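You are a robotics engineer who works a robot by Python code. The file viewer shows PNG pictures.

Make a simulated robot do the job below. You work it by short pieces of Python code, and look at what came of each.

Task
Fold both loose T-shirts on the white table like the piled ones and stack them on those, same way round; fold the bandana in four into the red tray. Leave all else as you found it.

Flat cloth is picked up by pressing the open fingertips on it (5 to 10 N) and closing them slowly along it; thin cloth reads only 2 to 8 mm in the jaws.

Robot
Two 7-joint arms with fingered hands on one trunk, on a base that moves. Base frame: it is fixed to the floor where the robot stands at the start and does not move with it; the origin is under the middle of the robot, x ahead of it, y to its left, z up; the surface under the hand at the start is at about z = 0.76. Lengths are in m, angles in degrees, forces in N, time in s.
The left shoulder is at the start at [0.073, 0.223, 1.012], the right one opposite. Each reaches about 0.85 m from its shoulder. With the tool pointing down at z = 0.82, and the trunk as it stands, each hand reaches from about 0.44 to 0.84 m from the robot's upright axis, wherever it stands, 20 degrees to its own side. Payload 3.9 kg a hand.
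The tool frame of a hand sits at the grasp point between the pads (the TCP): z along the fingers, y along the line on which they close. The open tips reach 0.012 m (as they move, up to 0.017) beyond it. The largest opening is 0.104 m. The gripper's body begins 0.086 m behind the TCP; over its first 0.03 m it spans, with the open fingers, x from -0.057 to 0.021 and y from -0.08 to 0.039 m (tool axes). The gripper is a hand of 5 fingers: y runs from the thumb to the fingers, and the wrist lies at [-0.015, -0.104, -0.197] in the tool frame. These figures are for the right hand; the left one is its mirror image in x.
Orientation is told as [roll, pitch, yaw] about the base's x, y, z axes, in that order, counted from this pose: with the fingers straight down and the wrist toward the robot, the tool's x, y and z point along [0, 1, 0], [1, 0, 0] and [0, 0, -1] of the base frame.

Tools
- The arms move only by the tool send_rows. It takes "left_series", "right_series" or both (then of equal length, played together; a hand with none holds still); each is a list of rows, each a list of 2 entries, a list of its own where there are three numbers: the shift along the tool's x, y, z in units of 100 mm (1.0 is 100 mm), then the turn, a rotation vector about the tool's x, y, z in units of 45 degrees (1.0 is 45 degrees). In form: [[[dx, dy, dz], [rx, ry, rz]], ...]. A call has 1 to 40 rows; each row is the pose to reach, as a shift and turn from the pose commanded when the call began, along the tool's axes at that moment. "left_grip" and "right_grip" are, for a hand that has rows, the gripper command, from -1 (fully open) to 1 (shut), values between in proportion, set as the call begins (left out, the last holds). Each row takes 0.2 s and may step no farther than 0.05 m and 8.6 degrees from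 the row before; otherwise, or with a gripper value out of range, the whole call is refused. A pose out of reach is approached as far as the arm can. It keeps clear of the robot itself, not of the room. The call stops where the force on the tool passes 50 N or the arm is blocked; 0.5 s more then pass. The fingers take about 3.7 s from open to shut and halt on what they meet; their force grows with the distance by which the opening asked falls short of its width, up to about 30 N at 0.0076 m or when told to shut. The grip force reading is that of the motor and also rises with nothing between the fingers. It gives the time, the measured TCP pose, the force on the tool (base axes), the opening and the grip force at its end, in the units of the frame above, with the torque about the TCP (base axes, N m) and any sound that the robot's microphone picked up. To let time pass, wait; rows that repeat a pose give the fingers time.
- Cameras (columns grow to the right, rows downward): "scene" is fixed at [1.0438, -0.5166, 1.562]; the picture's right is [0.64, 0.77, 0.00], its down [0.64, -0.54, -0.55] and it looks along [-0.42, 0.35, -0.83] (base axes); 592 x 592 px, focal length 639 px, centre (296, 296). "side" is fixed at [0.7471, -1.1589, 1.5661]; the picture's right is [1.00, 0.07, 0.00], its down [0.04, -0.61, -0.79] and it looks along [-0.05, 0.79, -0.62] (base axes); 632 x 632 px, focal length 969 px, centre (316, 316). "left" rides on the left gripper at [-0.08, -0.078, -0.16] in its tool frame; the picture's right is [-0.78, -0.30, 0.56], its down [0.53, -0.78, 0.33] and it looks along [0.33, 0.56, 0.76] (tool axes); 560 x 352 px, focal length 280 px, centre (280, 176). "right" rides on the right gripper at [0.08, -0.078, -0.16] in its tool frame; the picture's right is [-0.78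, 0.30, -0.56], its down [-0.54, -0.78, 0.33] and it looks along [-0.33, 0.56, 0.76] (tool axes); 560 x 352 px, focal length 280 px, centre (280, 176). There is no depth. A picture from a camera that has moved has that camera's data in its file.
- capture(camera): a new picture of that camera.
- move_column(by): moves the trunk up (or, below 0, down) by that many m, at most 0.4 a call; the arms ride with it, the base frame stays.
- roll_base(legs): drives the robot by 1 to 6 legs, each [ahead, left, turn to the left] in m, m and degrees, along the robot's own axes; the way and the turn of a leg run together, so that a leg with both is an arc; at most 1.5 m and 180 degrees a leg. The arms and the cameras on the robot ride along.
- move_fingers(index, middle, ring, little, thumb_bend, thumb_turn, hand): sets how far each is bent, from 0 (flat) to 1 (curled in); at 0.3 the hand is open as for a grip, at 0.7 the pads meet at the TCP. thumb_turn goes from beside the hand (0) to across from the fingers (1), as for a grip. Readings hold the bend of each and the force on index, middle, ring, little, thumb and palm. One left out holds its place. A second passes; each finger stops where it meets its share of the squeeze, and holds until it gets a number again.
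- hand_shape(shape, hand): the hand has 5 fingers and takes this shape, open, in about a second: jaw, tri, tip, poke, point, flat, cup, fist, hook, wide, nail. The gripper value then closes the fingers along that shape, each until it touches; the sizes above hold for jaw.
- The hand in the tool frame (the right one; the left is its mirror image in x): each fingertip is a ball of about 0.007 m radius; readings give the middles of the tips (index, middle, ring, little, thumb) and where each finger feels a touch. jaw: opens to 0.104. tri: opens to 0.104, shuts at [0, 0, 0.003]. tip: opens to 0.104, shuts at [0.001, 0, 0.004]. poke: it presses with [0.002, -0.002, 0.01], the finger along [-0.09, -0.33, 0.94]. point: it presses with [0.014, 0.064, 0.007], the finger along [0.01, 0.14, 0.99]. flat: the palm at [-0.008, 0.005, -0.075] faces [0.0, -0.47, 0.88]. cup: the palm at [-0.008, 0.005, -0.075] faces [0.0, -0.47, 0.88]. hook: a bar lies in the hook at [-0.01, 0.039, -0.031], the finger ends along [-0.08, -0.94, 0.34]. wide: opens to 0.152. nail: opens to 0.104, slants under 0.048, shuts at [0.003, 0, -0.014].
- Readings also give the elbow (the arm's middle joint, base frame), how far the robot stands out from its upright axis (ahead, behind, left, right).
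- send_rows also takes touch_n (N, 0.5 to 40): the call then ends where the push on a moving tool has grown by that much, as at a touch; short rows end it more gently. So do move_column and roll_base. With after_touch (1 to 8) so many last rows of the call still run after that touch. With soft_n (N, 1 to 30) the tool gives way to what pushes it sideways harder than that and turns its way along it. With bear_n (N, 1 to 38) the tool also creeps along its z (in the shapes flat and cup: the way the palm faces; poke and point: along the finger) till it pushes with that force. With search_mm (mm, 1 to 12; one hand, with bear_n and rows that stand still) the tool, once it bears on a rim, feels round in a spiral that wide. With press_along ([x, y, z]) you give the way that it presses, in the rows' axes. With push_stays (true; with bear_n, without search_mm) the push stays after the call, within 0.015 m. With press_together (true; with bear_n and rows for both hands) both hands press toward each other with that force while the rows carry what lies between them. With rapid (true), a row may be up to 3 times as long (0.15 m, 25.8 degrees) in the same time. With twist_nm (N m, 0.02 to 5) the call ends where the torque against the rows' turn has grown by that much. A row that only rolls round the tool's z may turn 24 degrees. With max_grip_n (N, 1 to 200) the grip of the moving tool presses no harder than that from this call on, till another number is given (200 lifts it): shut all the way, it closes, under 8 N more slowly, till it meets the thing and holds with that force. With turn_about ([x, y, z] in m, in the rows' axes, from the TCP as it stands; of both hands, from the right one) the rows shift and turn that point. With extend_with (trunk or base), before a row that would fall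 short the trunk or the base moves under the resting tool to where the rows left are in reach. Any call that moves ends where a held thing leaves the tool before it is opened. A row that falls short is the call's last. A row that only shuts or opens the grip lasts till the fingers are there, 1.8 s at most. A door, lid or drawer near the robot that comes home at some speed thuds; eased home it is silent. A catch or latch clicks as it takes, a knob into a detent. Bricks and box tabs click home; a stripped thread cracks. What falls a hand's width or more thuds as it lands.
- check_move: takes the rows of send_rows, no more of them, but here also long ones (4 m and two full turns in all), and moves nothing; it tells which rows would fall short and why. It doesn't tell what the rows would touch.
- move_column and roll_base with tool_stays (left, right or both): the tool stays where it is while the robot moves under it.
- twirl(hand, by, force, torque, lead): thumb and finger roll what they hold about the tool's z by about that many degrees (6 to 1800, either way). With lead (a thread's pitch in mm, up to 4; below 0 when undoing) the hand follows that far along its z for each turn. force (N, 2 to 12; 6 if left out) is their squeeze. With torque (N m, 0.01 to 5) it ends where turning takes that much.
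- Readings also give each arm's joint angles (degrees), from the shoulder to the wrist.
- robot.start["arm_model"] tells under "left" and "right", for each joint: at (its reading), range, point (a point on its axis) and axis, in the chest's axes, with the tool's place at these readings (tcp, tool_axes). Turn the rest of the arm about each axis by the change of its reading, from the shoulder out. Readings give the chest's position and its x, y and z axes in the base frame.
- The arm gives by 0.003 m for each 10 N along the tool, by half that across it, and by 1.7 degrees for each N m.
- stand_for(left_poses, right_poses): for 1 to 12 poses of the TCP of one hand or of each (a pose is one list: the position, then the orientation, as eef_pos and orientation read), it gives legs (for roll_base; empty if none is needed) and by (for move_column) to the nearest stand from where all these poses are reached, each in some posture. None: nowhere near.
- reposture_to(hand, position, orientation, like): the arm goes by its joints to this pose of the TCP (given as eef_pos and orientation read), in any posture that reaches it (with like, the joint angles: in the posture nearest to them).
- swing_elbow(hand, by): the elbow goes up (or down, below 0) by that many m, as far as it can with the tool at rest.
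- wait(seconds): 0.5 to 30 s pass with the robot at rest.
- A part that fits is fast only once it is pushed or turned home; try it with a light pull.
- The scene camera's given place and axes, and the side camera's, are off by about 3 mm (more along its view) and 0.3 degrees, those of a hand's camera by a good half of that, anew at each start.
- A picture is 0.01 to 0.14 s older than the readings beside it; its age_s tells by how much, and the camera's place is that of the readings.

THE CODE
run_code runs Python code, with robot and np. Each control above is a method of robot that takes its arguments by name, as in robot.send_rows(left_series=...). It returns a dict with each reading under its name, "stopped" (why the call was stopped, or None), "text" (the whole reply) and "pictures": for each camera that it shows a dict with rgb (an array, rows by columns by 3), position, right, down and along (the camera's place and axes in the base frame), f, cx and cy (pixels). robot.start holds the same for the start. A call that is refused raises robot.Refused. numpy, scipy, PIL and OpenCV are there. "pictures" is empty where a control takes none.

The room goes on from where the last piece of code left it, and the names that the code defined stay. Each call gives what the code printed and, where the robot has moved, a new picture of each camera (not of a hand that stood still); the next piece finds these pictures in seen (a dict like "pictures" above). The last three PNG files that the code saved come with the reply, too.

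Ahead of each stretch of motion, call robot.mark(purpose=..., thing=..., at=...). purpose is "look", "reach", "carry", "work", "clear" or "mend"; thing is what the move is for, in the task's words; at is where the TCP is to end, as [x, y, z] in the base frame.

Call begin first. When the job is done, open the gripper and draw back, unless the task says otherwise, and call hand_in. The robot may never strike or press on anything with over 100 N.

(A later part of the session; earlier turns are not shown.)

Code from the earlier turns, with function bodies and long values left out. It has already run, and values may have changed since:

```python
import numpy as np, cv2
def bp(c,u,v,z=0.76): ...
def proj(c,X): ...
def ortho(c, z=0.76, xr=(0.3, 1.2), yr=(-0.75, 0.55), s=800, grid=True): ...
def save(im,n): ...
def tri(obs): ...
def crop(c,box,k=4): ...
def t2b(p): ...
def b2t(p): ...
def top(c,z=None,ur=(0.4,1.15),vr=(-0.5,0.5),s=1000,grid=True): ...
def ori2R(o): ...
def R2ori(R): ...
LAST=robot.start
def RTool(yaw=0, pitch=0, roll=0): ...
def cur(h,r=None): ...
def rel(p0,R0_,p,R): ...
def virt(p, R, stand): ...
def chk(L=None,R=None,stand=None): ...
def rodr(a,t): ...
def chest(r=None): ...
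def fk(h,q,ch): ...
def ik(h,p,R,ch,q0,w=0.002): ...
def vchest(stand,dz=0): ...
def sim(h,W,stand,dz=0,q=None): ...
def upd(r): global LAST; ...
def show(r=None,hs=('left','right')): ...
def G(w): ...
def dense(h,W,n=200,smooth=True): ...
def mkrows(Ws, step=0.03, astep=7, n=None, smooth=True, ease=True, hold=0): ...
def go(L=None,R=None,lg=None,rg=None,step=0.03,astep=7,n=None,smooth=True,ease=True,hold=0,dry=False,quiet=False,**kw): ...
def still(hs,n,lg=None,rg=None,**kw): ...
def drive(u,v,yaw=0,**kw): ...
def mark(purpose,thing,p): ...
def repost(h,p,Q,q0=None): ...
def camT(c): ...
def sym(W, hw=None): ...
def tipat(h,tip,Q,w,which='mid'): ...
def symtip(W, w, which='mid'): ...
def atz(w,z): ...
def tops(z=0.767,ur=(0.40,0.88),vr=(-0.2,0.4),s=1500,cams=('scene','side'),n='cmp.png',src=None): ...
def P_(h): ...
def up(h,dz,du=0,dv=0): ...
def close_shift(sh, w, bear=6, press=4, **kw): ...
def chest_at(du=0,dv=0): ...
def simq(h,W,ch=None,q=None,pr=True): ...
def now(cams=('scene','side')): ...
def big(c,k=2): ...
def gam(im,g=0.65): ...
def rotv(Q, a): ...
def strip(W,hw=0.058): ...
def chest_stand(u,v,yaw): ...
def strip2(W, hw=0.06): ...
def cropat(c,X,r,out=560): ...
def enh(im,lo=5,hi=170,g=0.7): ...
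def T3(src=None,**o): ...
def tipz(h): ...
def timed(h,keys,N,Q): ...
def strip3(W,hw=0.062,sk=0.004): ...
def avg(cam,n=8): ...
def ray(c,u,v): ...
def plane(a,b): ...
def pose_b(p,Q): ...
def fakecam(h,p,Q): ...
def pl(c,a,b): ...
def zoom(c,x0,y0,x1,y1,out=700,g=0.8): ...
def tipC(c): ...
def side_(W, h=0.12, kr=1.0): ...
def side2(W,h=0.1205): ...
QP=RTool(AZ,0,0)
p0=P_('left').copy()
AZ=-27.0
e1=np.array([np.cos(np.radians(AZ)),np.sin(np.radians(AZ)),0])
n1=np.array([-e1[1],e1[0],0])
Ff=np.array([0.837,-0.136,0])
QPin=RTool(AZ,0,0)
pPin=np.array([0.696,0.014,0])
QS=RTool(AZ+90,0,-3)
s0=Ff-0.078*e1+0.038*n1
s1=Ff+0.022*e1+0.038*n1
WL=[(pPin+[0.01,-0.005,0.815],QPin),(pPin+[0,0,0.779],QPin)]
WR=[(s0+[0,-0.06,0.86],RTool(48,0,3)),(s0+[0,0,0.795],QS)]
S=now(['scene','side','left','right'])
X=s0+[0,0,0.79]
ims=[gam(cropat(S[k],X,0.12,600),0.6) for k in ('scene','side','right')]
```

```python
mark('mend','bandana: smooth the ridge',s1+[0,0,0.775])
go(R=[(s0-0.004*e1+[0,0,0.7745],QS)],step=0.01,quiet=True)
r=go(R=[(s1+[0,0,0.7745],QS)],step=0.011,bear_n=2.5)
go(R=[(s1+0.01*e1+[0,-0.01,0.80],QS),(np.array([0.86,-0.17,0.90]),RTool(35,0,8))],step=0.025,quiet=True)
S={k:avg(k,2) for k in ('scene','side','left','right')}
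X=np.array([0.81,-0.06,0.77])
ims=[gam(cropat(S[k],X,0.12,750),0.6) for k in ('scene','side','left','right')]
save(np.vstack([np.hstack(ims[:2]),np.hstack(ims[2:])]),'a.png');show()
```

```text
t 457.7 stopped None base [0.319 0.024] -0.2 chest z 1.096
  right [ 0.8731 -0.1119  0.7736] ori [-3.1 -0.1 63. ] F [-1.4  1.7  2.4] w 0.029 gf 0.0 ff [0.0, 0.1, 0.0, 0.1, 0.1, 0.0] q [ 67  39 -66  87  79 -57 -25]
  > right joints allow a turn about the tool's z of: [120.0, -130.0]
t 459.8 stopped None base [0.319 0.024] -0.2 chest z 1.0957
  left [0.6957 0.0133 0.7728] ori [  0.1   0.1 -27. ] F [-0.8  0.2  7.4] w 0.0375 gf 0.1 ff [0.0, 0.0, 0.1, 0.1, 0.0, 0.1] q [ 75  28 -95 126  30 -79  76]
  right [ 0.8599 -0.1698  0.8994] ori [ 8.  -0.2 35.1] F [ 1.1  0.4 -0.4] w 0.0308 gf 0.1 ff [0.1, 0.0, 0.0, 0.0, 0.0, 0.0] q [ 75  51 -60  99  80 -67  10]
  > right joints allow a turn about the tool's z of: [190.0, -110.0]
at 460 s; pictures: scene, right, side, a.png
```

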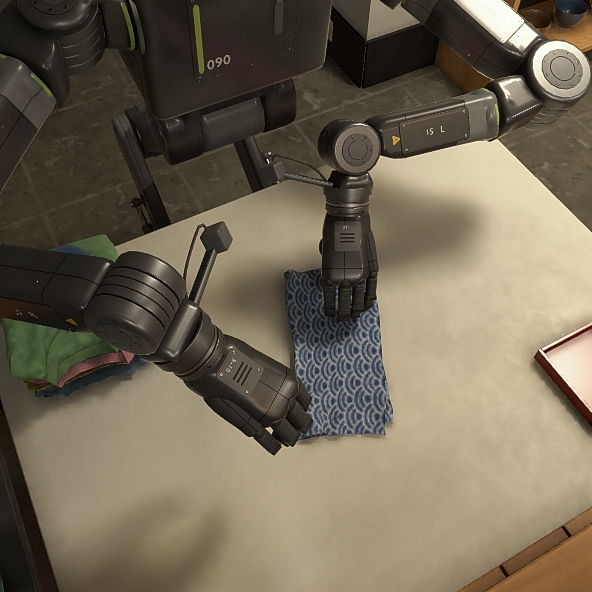

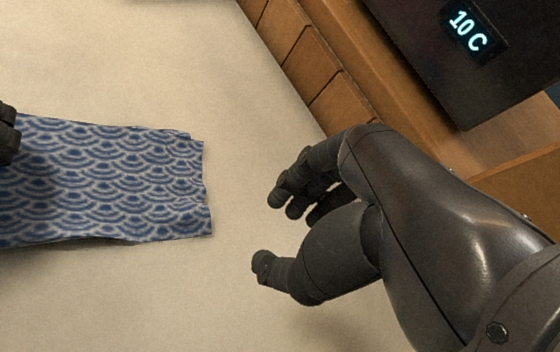

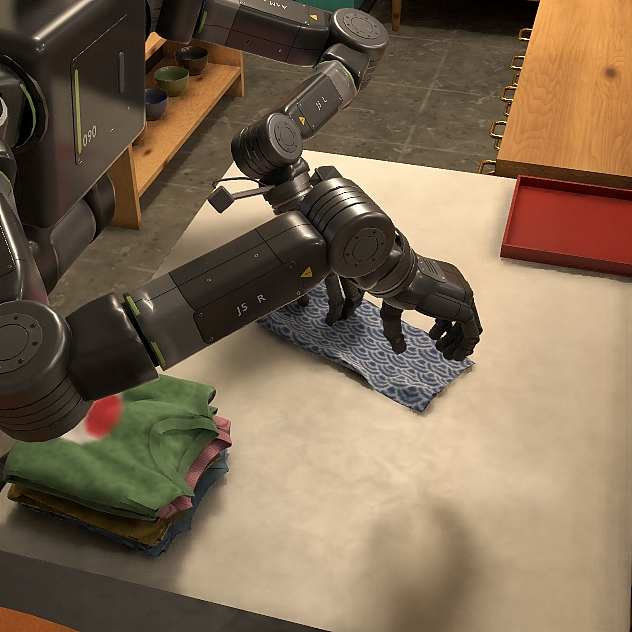

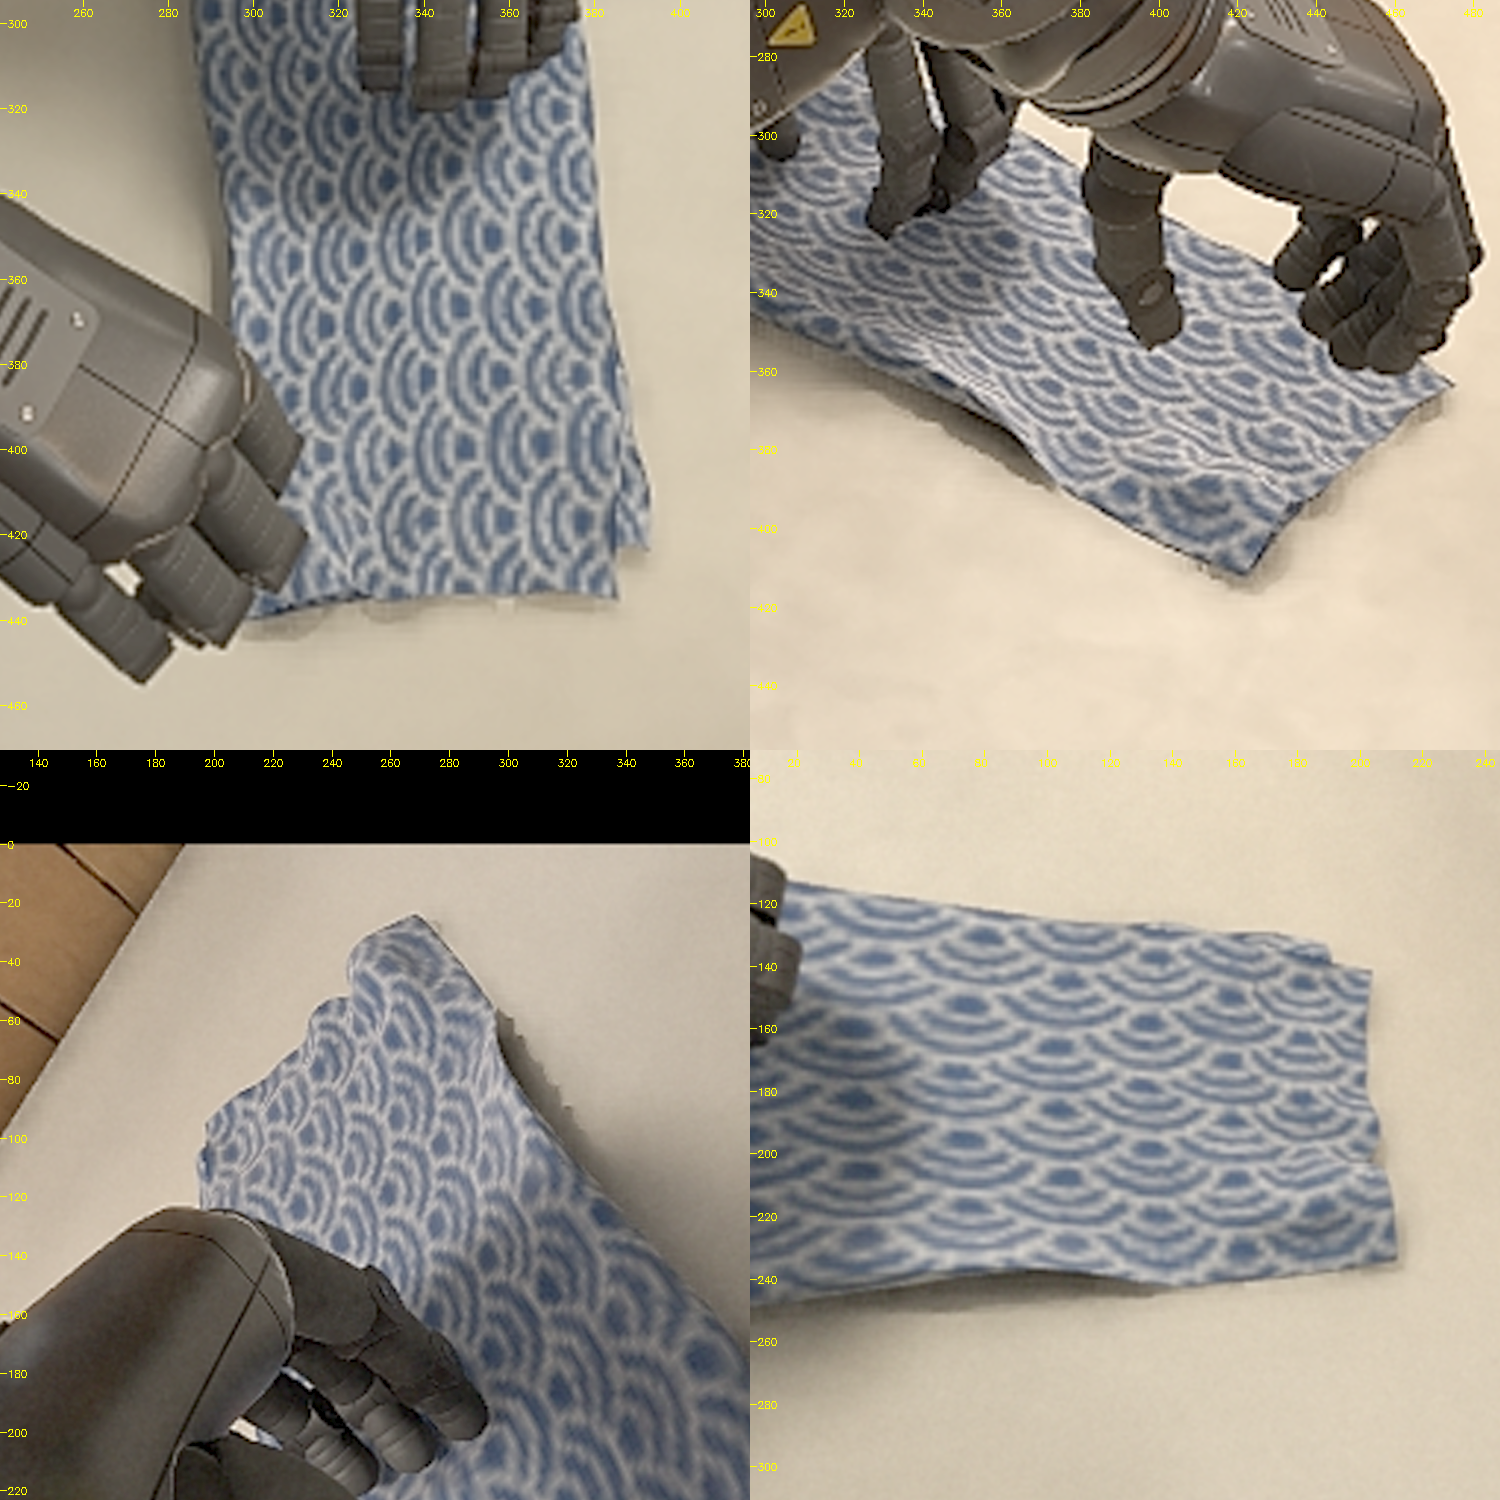

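```python
c=camT(S['scene'])
for nme,uv in (('wall corner',(362,87)),('wall2',(437,65)),('shelf foot',(484,109)),('heater',(236,32)),('heater2',(150,18)),('wall3',(300,40))): print(nme,bp(c,*uv,0).round(2))
vS=0.06
for ub,vb in ((0.0,-0.05),(-0.06,-0.05),(-0.06,-0.12)):
    ch=chest_stand(ub,vb,0);print('base',ub,vb)
    _=simq('left',[(np.array([0.696,0.013,0.773]),QPin),(np.array([0.48,vS,0.773]),RTool(0,0,0)),(np.array([0.43,vS,0.83]),RTool(0,30,0)),(np.array([0.385,vS,0.78]),RTool(0,60,0)),(np.array([0.418,vS,0.76]),RTool(0,68,0)),(np.array([0.50,vS,1.05]),RTool(0,10,0))],ch)
save(gam(top(S['left'],0.766,(0.58,0.78),(-0.08,0.15),3500),0.6),'cmp.png')
```

```text
wall corner [-0.5   0.86  0.  ]
wall2 [-0.48  1.19  0.  ]
shelf foot [-0.19  1.19  0.  ]
heater [-1.03  0.59  0.  ]
heater2 [-1.28  0.32  0.  ]
wall3 [-0.86  0.79  0.  ]
base 0.0 -0.05
left [0.696 0.013 0.773] [ 78  14 -75  50  64 -50   9] err 0.000 0.0 elbow [0.35 0.23 1.  ] wrist [0.61 0.07 0.97]
left [0.48  0.06  0.773] [ 68  39 -80 116  31 -82  76] err 0.000 0.0 elbow [0.28 0.36 0.97] wrist [0.38 0.08 0.97]
left [0.43 0.06 0.83] [ 43  41 -72 138 -18 -92  75] err 0.000 0.0 elbow [0.2  0.37 0.89] wrist [0.24 0.08 0.95]
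left [0.385 0.06  0.78 ] [ 19  41 -79 122 -79 -80  97] err 0.000 0.0 elbow [0.1  0.37 0.84] wrist [0.16 0.08 0.79]
left [0.418 0.06  0.76 ] [ 16  36 -72 109 -90 -75 108] err 0.000 0.0 elbow [0.09 0.35 0.82] wrist [0.2  0.08 0.74]
left [0.5  0.06 1.05] [108  39 -77 118  61 -93  74] err 0.000 0.0 elbow [0.3  0.36 1.15] wrist [0.36 0.08 1.23]
base -0.06 -0.05
left [0.696 0.013 0.773] [ 83  -5 -62   8  72 -43 -20] err 0.009 2.2 elbow [0.3  0.12 1.03] wrist [0.59 0.08 0.97]
left [0.48  0.06  0.773] [ 61  33 -66 103  29 -81  62] err 0.000 0.0 elbow [0.22 0.33 0.93] wrist [0.38 0.08 0.97]
left [0.43 0.06 0.83] [ 46  39 -66 128 -12 -83  72] err 0.000 0.0 elbow [0.16 0.36 0.89] wrist [0.24 0.08 0.95]
left [0.385 0.06  0.78 ] [ 26  39 -77 117 -71 -76  99] err 0.000 0.0 elbow [0.07 0.36 0.84] wrist [0.16 0.08 0.79]
left [0.418 0.06  0.76 ] [ 24  34 -72 103 -84 -72 110] err 0.000 0.0 elbow [0.07 0.34 0.82] wrist [0.2  0.08 0.74]
left [0.5  0.06 1.05] [101  35 -71 105  55 -92  64] err 0.000 0.0 elbow [0.26 0.34 1.12] wrist [0.36 0.08 1.23]
base -0.06 -0.12
left [0.696 0.013 0.773] [ 83   1 -58   9  73 -46 -28] err 0.005 1.3 elbow [0.3  0.09 1.03] wrist [0.6  0.07 0.97]
left [0.48  0.06  0.773] [ 53  40 -55 106  31 -78  52] err 0.000 0.0 elbow [0.18 0.3  0.92] wrist [0.38 0.08 0.97]
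left [0.43 0.06 0.83] [ 35  50 -52 131  -8 -72  69] err 0.000 0.0 elbow [0.1  0.34 0.9 ] wrist [0.24 0.08 0.95]
left [0.385 0.06  0.78 ] [ 18  50 -67 119 -73 -69 107] err 0.000 0.0 elbow [0.04 0.34 0.87] wrist [0.16 0.08 0.79]
left [0.418 0.06  0.76 ] [ 19  44 -65 105 -85 -67 118] err 0.000 0.0 elbow [0.04 0.31 0.85] wrist [0.2  0.08 0.74]
left [0.5  0.06 1.05] [ 95  44 -63 108  56 -91  55] err 0.000 0.0 elbow [0.23 0.31 1.09] wrist [0.36 0.08 1.23]
at 460 s; pictures: cmp.png
```

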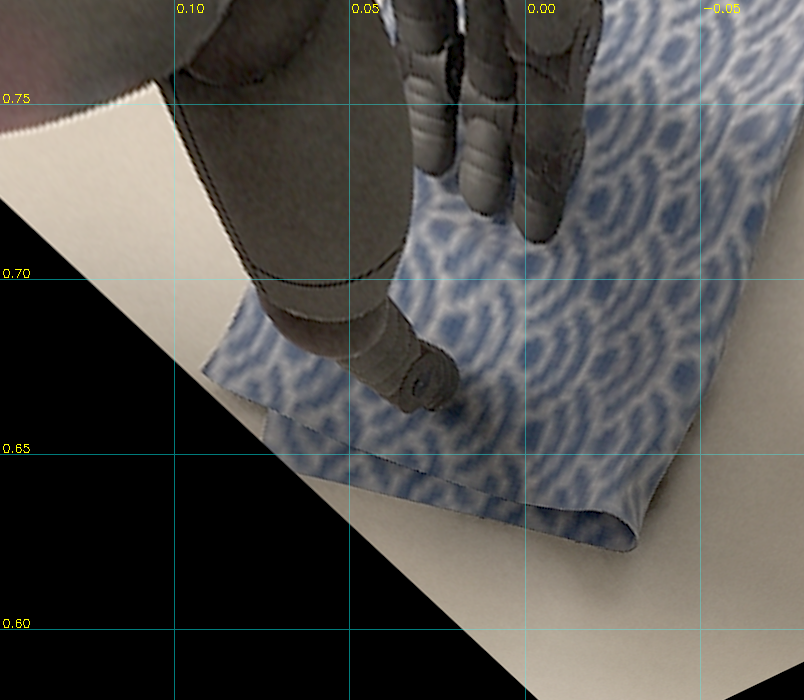

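```python
mark('clear','right hand clear of the pile',[0.82,-0.22,1.0])
go(R=[(np.array([0.82,-0.22,1.0]),RTool(8,0,10))],step=0.03,quiet=True)
mark('carry','bandana: slide its end over the table edge',[0.465,0.05,0.773])
drive(-0.02,-0.04,0,tool_stays='left')
S=now(['scene','side','left','right'])
save(np.hstack([gam(top(S[k],0.766,(0.42,0.94),(-0.16,0.16),1500),0.7) for k in ('scene','side','left')]),'cmp.png')
```

```text
t 469.6 stopped None base [-0.012 -0.043] 0.5 chest z 1.0951
  left [0.7072 0.0194 0.7721] ori [  0.    0.  -26.3] F [-1.   0.2  5.1] w 0.0405 gf 0.1 ff [0.0, 0.0, 0.1, 0.0, 0.0, 0.0] q [ 83   9 -83  39  75 -45   5]
  right [ 0.4963 -0.278   1.0003] ori [9.8 0.  8.9] F [ 0.8  0.6 -0.5] w 0.0308 gf 0.0 ff [0.0, 0.0, 0.1, 0.1, 0.0, 0.0] q [ 84  60 -54 112  75 -82  43]
at 470 s; pictures: scene, right, left, side, cmp.png
```

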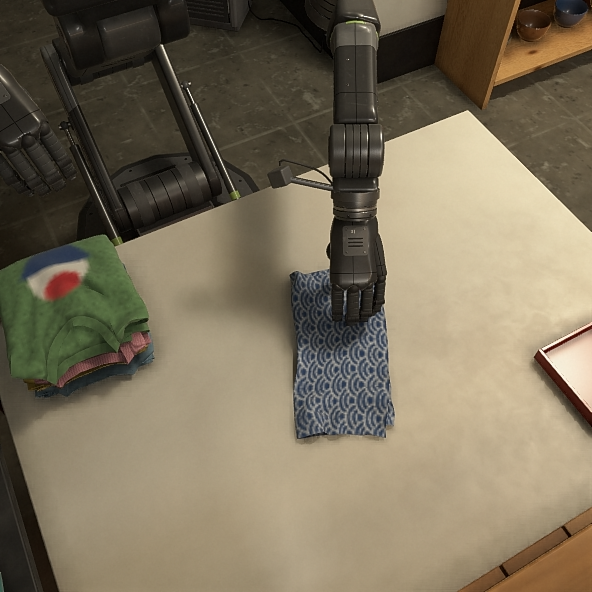

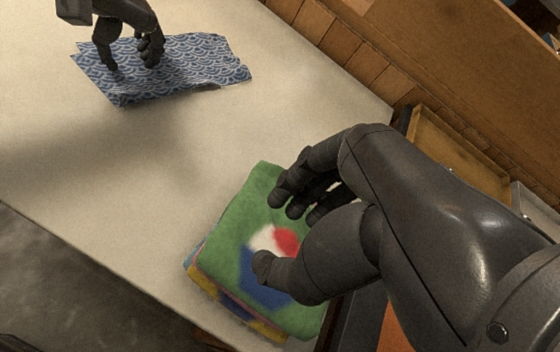

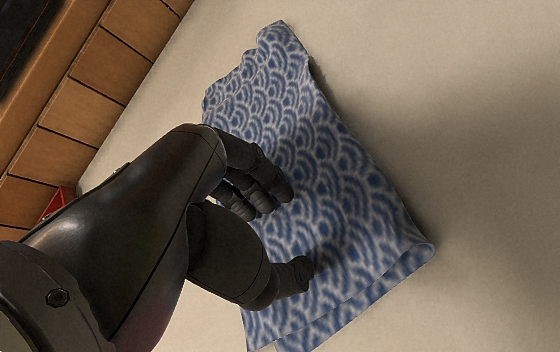

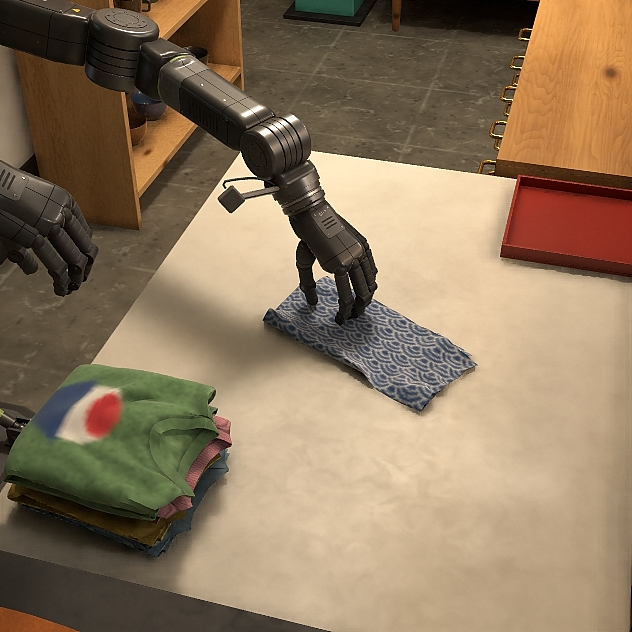

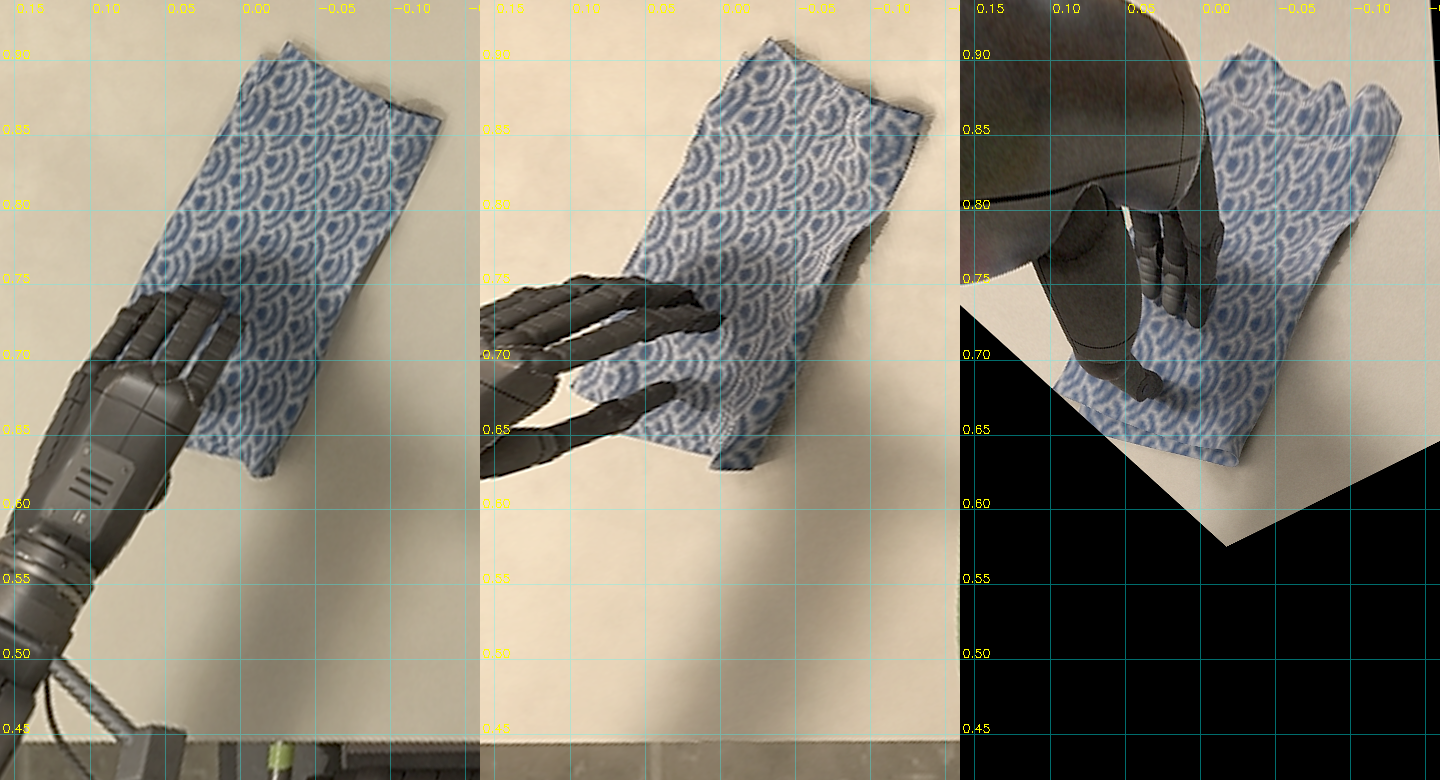

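```python
AZ=-24.0;e1=np.array([np.cos(np.radians(AZ)),np.sin(np.radians(AZ)),0]);n1=np.array([-e1[1],e1[0],0])
p0=P_('left').copy();p0[2]=0.773
r=go(L=[(p0-0.034*e1-0.008*n1,RTool(-25,0,0))],step=0.007,bear_n=2)
S={k:avg(k,2) for k in ('scene','side','left','right')}
save(np.hstack([gam(top(S[k],0.766,(0.55,0.94),(-0.16,0.16),1800),0.65) for k in ('scene','side','left')]),'cmp.png')
```

```text
t 471.7 stopped None base [-0.012 -0.043] 0.5 chest z 1.0951
  left [0.6723 0.0258 0.7722] ori [  0.1   0.2 -24.8] F [0.1 0.3 3. ] w 0.0418 gf 0.2 ff [0.1, 0.0, 0.0, 0.0, 0.0, 0.0] q [ 82  17 -86  58  66 -47  20]
  > left joints allow a turn about the tool's z of: [40.0, -80.0]
at 472 s; pictures: scene, left, side, cmp.png
```

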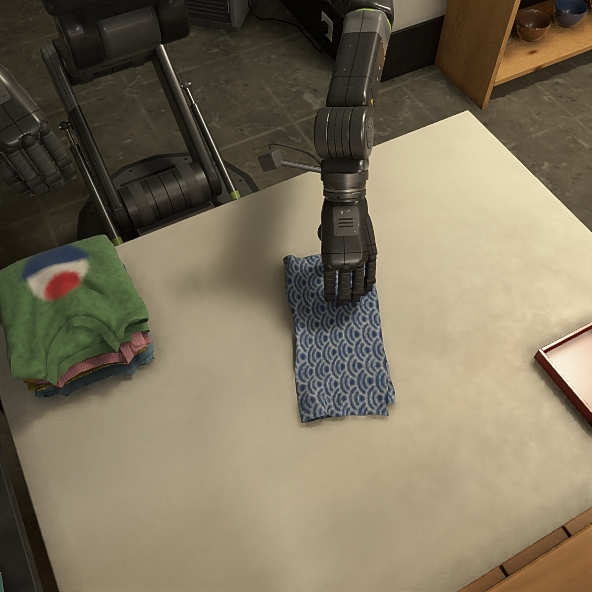

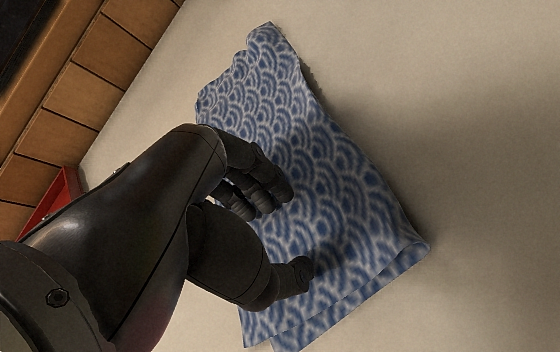

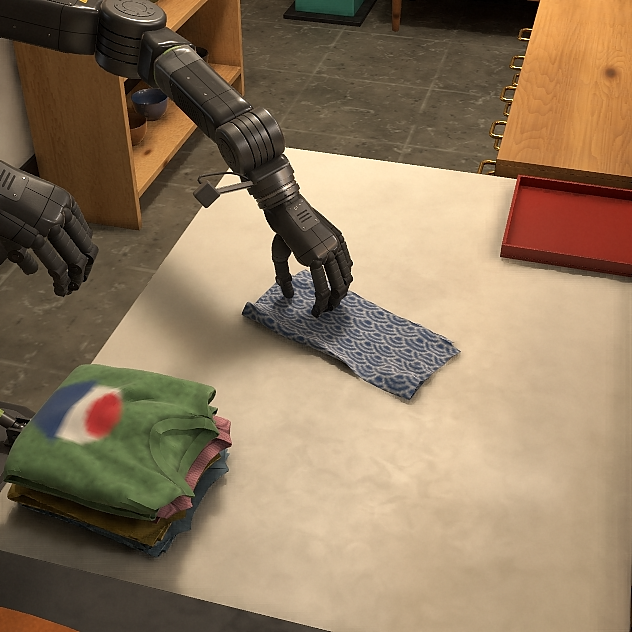

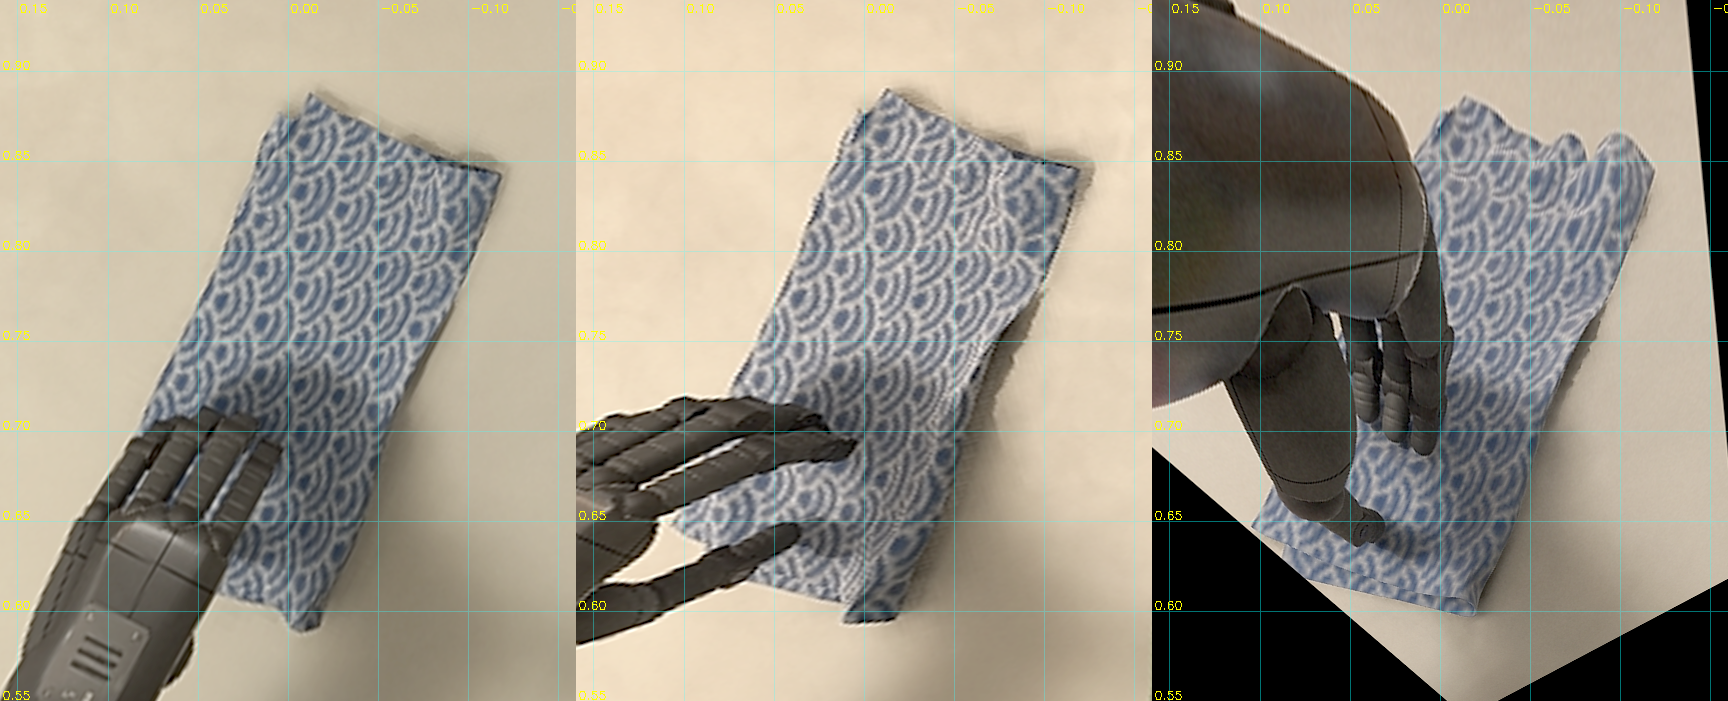

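```python
WL=[(np.array([0.60,0.045,0.773]),RTool(-16,0,0)),(np.array([0.52,0.053,0.773]),RTool(-8,0,0)),(np.array([0.457,0.055,0.773]),RTool(-6,-3,0))]
r=go(L=WL,step=0.012,bear_n=2.5)
S={k:avg(k,2) for k in ('scene','side','left','right')}
save(np.hstack([gam(top(S[k],0.766,(0.36,0.74),(-0.08,0.18),1700),0.65) for k in ('scene','side','left','right')]),'cmp.png')
```

```text
t 476.2 stopped None base [-0.012 -0.043] 0.5 chest z 1.0951
  left [0.4566 0.056  0.7744] ori [-0.1  2.8 -6. ] F [1.2 0.2 3.8] w 0.0386 gf 0.0 ff [0.0, 0.0, 0.0, 0.0, 0.0, 0.0] q [ 74  39 -85 117  37 -78  74]
  > left joints allow a turn about the tool's z of: [220.0, -110.0]
at 476 s; pictures: scene, left, side, cmp.png
```

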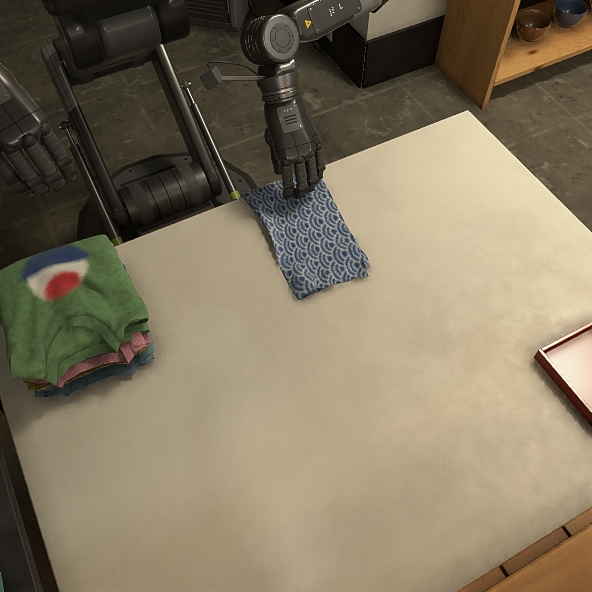

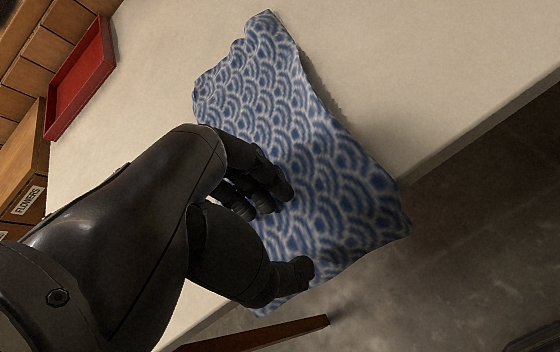

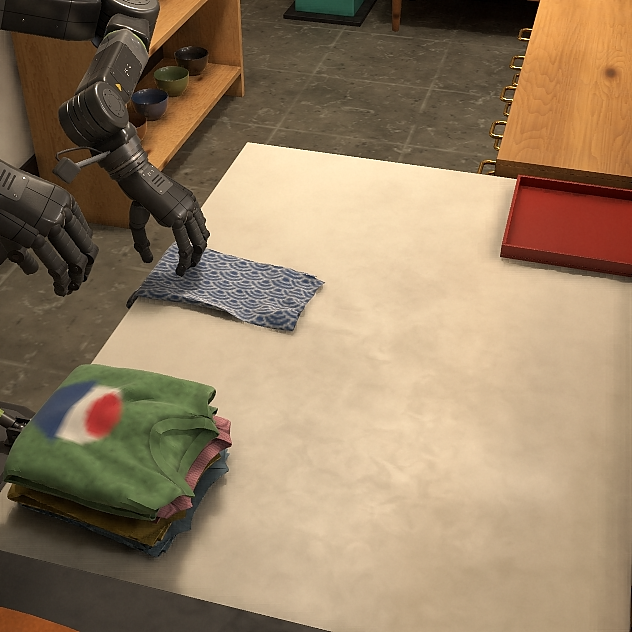

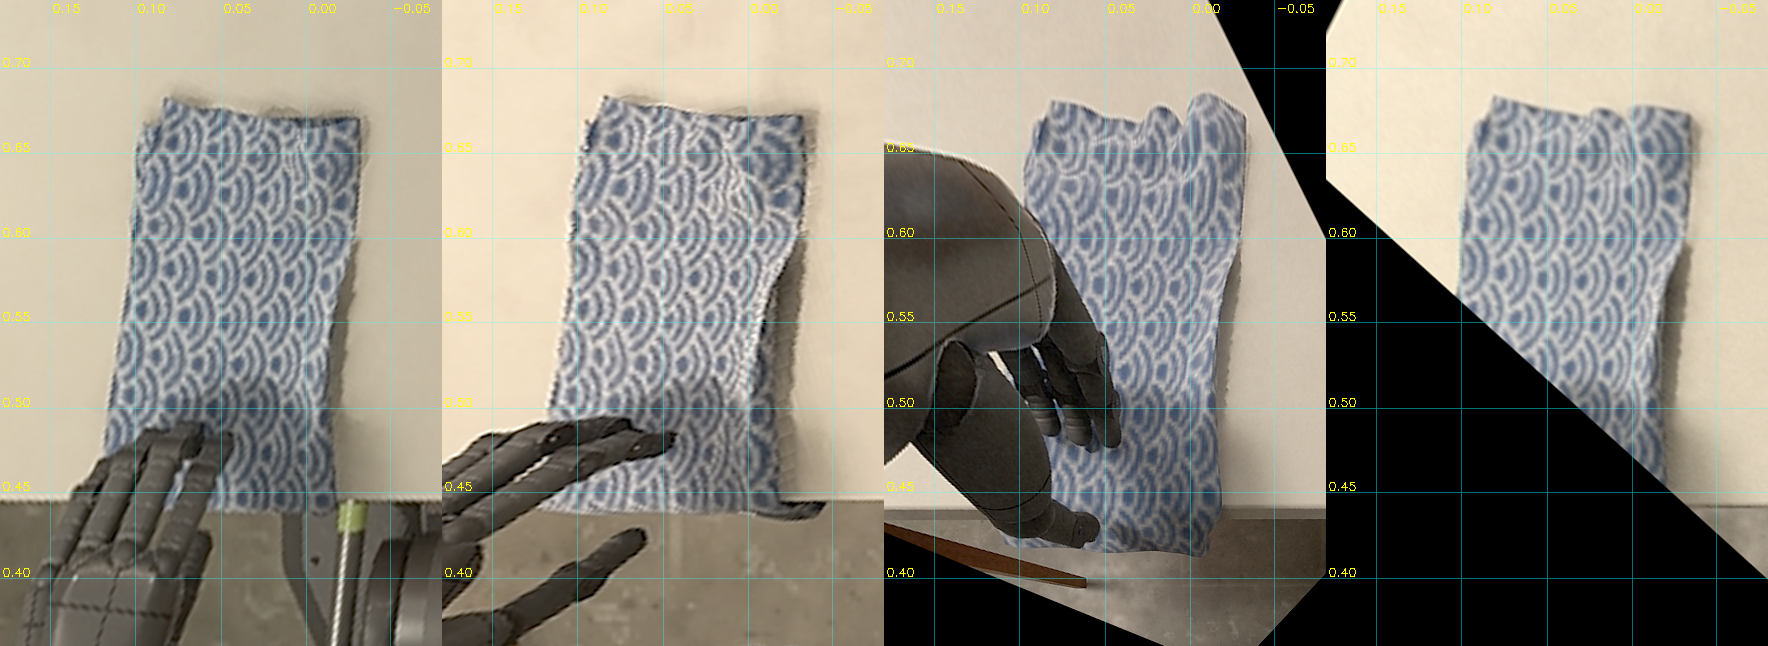

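```python
S={k:avg(k,6) for k in ('scene','side','left','right')}
save(np.hstack([zoom(S['side'],110,230,210,330,750,g=0.55),zoom(S['left'],235,160,425,350,750,g=0.55)]),'a.png')
c=camT(S['left']);print(c['position'].round(3))
```

```text
[ 0.379 -0.016  0.937]
at 477 s; pictures: a.png
```

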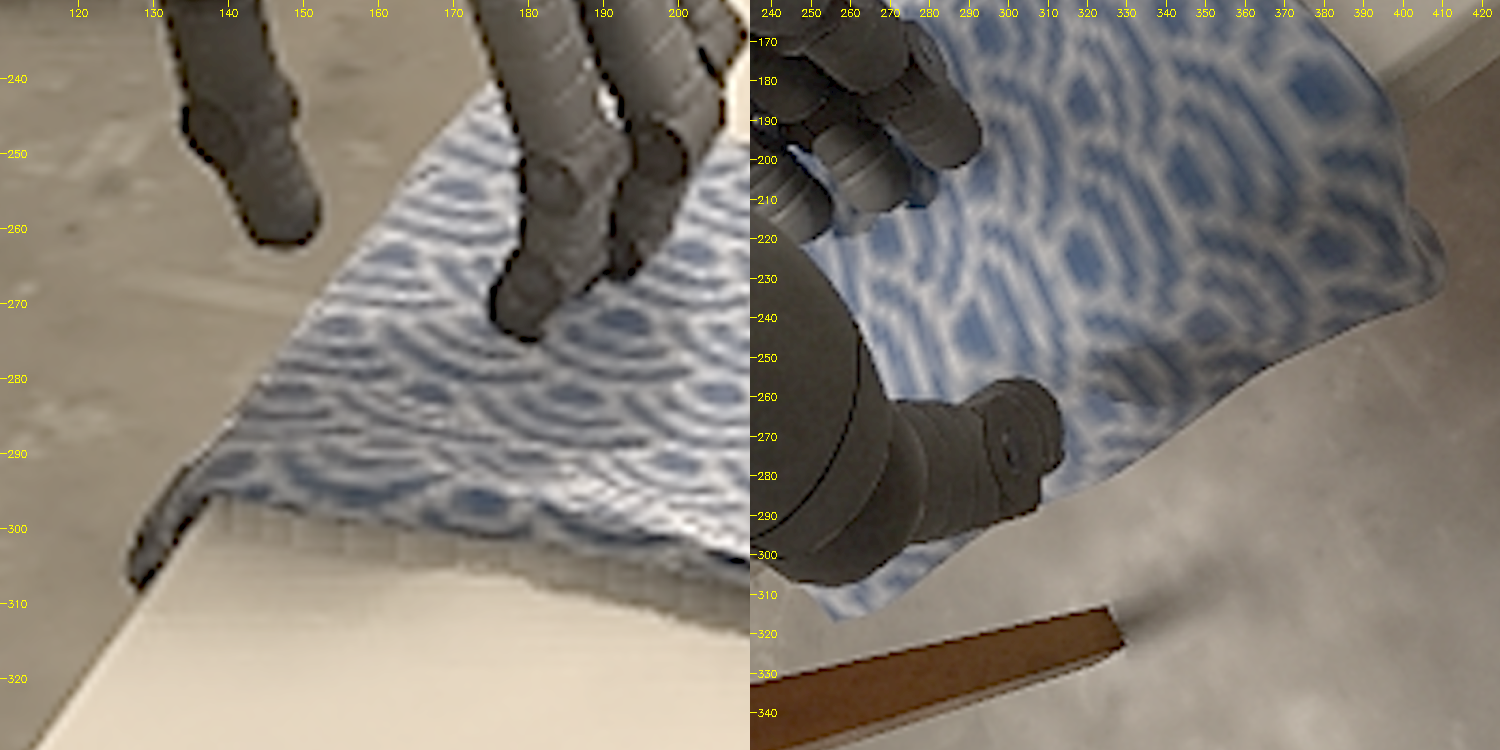

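```python
T3(S,side=(128,307),left=(411,228))
T3(S,side=(137,296),left=(396,184))
c=camT(S['left'])
for uv in ((400,176),(470,131),(180,322)): print('edge',bp(c,*uv,0.762).round(4))
for uv in ((310,287),(360,255),(257,317)):
    print(uv,[bp(c,*uv,z).round(3) for z in (0.745,0.735,0.725)])
```

```text
[ 0.421 -0.008  0.735] [[-0.1, 0.1], [-0.2, -0.1]]
[ 0.441 -0.017  0.765] [[-0.9, 0.4], [-2.3, -0.5]]
edge [ 0.4439 -0.0228  0.762 ]
edge [ 0.4416 -0.0671  0.762 ]
edge [0.4517 0.1852 0.762 ]
(310, 287) [array([0.422, 0.072, 0.745]), array([0.424, 0.077, 0.735]), array([0.427, 0.081, 0.725])]
(360, 255) [array([0.422, 0.029, 0.745]), array([0.424, 0.031, 0.735]), array([0.426, 0.033, 0.725])]
(257, 317) [array([0.425, 0.123, 0.745]), array([0.427, 0.13 , 0.735]), array([0.43 , 0.138, 0.725])]
at 477 s; pictures: none, as the robot has not moved
```

```python
vS=0.054
WL=[(np.array([0.455,vS,0.80]),RTool(-6,2,0)),(np.array([0.42,vS,0.815]),RTool(-4,28,0)),(np.array([0.383,vS,0.79]),RTool(-2,58,0)),(np.array([0.378,vS,0.752]),RTool(0,80,0))]
_=simq('left',WL+[(np.array([0.427,vS,0.745]),RTool(0,84,0))])
mark('reach','bandana: overhanging end, both layers',[0.427,vS,0.76])
go(L=WL,lg=G(0.06),step=0.018,astep=6)
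S={k:avg(k,4) for k in ('scene','side','left','right')}
X=np.array([0.43,vS,0.745])
save(np.hstack([gam(cropat(S['left'],X,0.10,900),0.5),gam(cropat(S['side'],X,0.10,900),0.55)]),'a.png')
```

```text
left [0.455 0.054 0.8  ] [ 78  40 -88 121  34 -79  79] err 0.000 0.0 elbow [0.28 0.38 1.01] wrist [0.35 0.08 0.99]
left [0.42  0.054 0.815] [ 56  42 -85 136 -12 -89  84] err 0.000 0.0 elbow [0.22 0.38 0.92] wrist [0.24 0.08 0.94]
left [0.383 0.054 0.79 ] [ 26  40 -84 125 -73 -82  94] err 0.000 0.0 elbow [0.12 0.37 0.84] wrist [0.16 0.08 0.81]
left [0.378 0.054 0.752] [  15   31  -77   98 -106  -84  116] err 0.000 0.0 elbow [0.07 0.33 0.8 ] wrist [0.17 0.07 0.68]
left [0.427 0.054 0.745] [  17   27  -71   88 -109  -81  124] err 0.000 0.0 elbow [0.09 0.31 0.8 ] wrist [0.22 0.07 0.66]
t 480.4 stopped None base [-0.012 -0.043] 0.5 chest z 1.0953
  left [0.3774 0.0537 0.7523] ori [  0.5 -79.9  -0.5] F [-0.2  0.2 -0.2] w 0.0608 gf 0.1 ff [0.1, 0.0, 0.1, 0.0, 0.1, 0.0] q [  32   32 -100   99  -93 -100  113]
  > left joints allow a turn about the tool's z of: [250.0, -100.0]
at 480 s; pictures: scene, left, side, a.png
```

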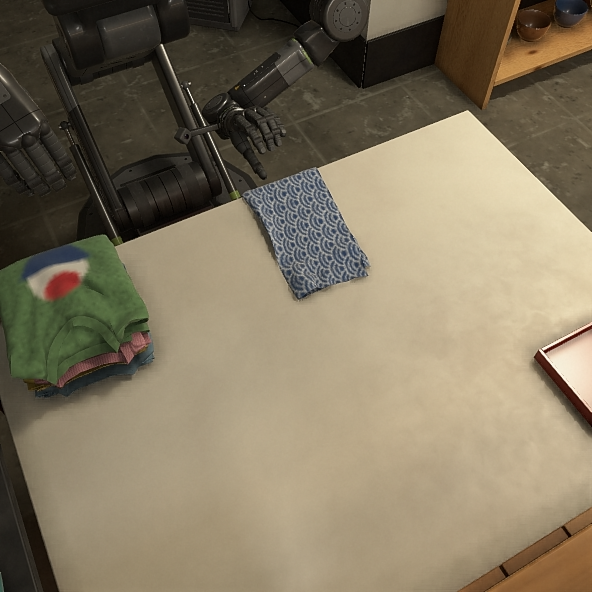

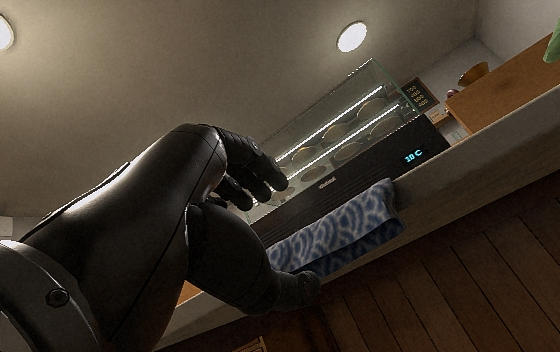

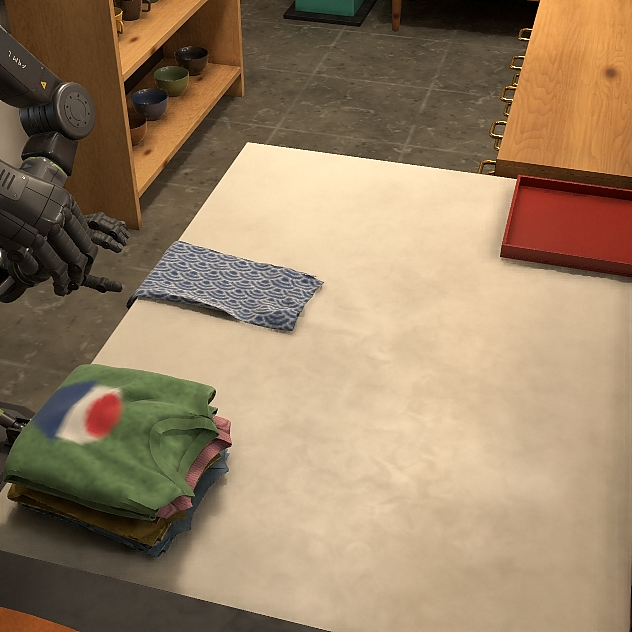

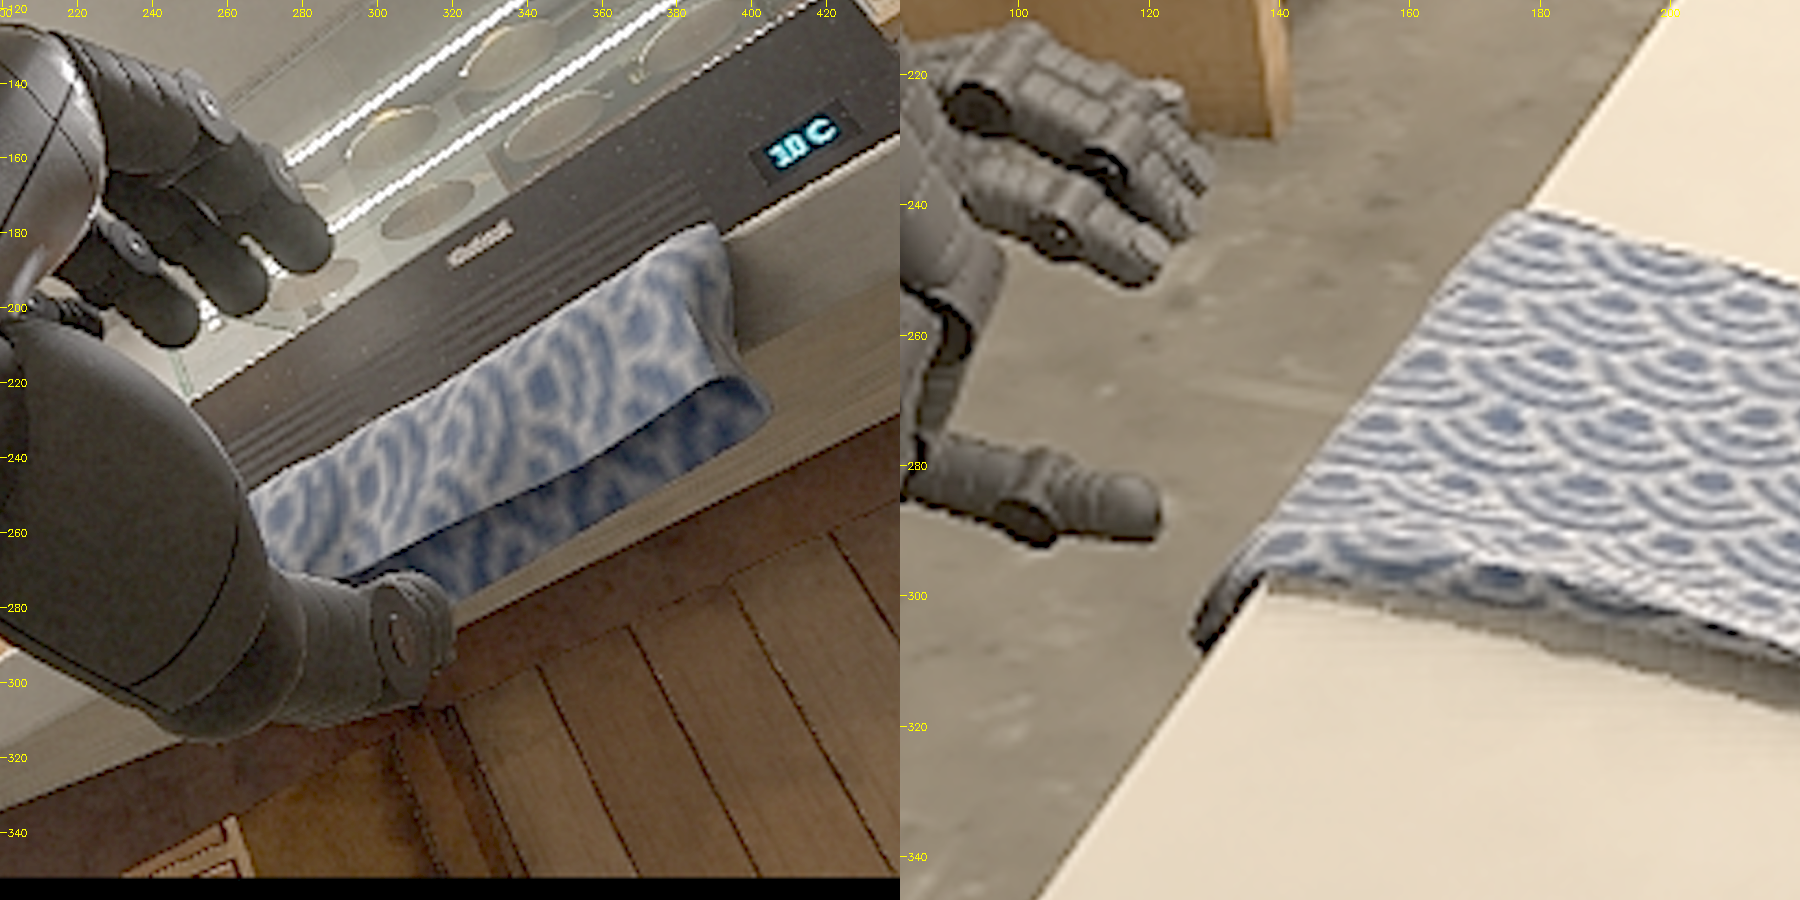

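```python
c=camT(S['left'])
def atu(c,uv,u):
    d=ray(c,*uv);return (c['position']+d*(u-c['position'][0])/d[0]).round(4)
print('table top',atu(c,(420,167),0.443),'bottom',atu(c,(420,203),0.443))
for u in (0.42,0.428,0.436):
    print(u,'top edge',atu(c,(312,262),u),'lower edge',atu(c,(322,277),u),'fold',atu(c,(404,226),u),atu(c,(394,219),u))
print('crest',atu(c,(310,222),0.44))
print(LAST['left_fingertips'])
```

```text
table top [ 0.443  -0.0414  0.7569] bottom [ 0.443  -0.0265  0.7333]
0.42 top edge [0.42   0.0649 0.7296] lower edge [0.42   0.0626 0.7164] fold [ 0.42   -0.0094  0.7219] [ 0.42   -0.0062  0.7291]
0.428 top edge [0.428  0.0683 0.7306] lower edge [0.428  0.0659 0.7169] fold [ 0.428  -0.0087  0.7226] [ 0.428  -0.0054  0.7301]
0.436 top edge [0.436  0.0718 0.7316] lower edge [0.436  0.0693 0.7174] fold [ 0.436  -0.0081  0.7233] [ 0.436  -0.0046  0.7311]
crest [0.44   0.0589 0.7632]
[[-0.0058, 0.038, 0.0046], [0.0116, 0.0376, 0.0041], [0.0271, 0.0368, 0.0005], [0.043, 0.04, -0.0118], [-0.0005, -0.0377, 0.0027]]
at 480 s; pictures: none, as the robot has not moved
```

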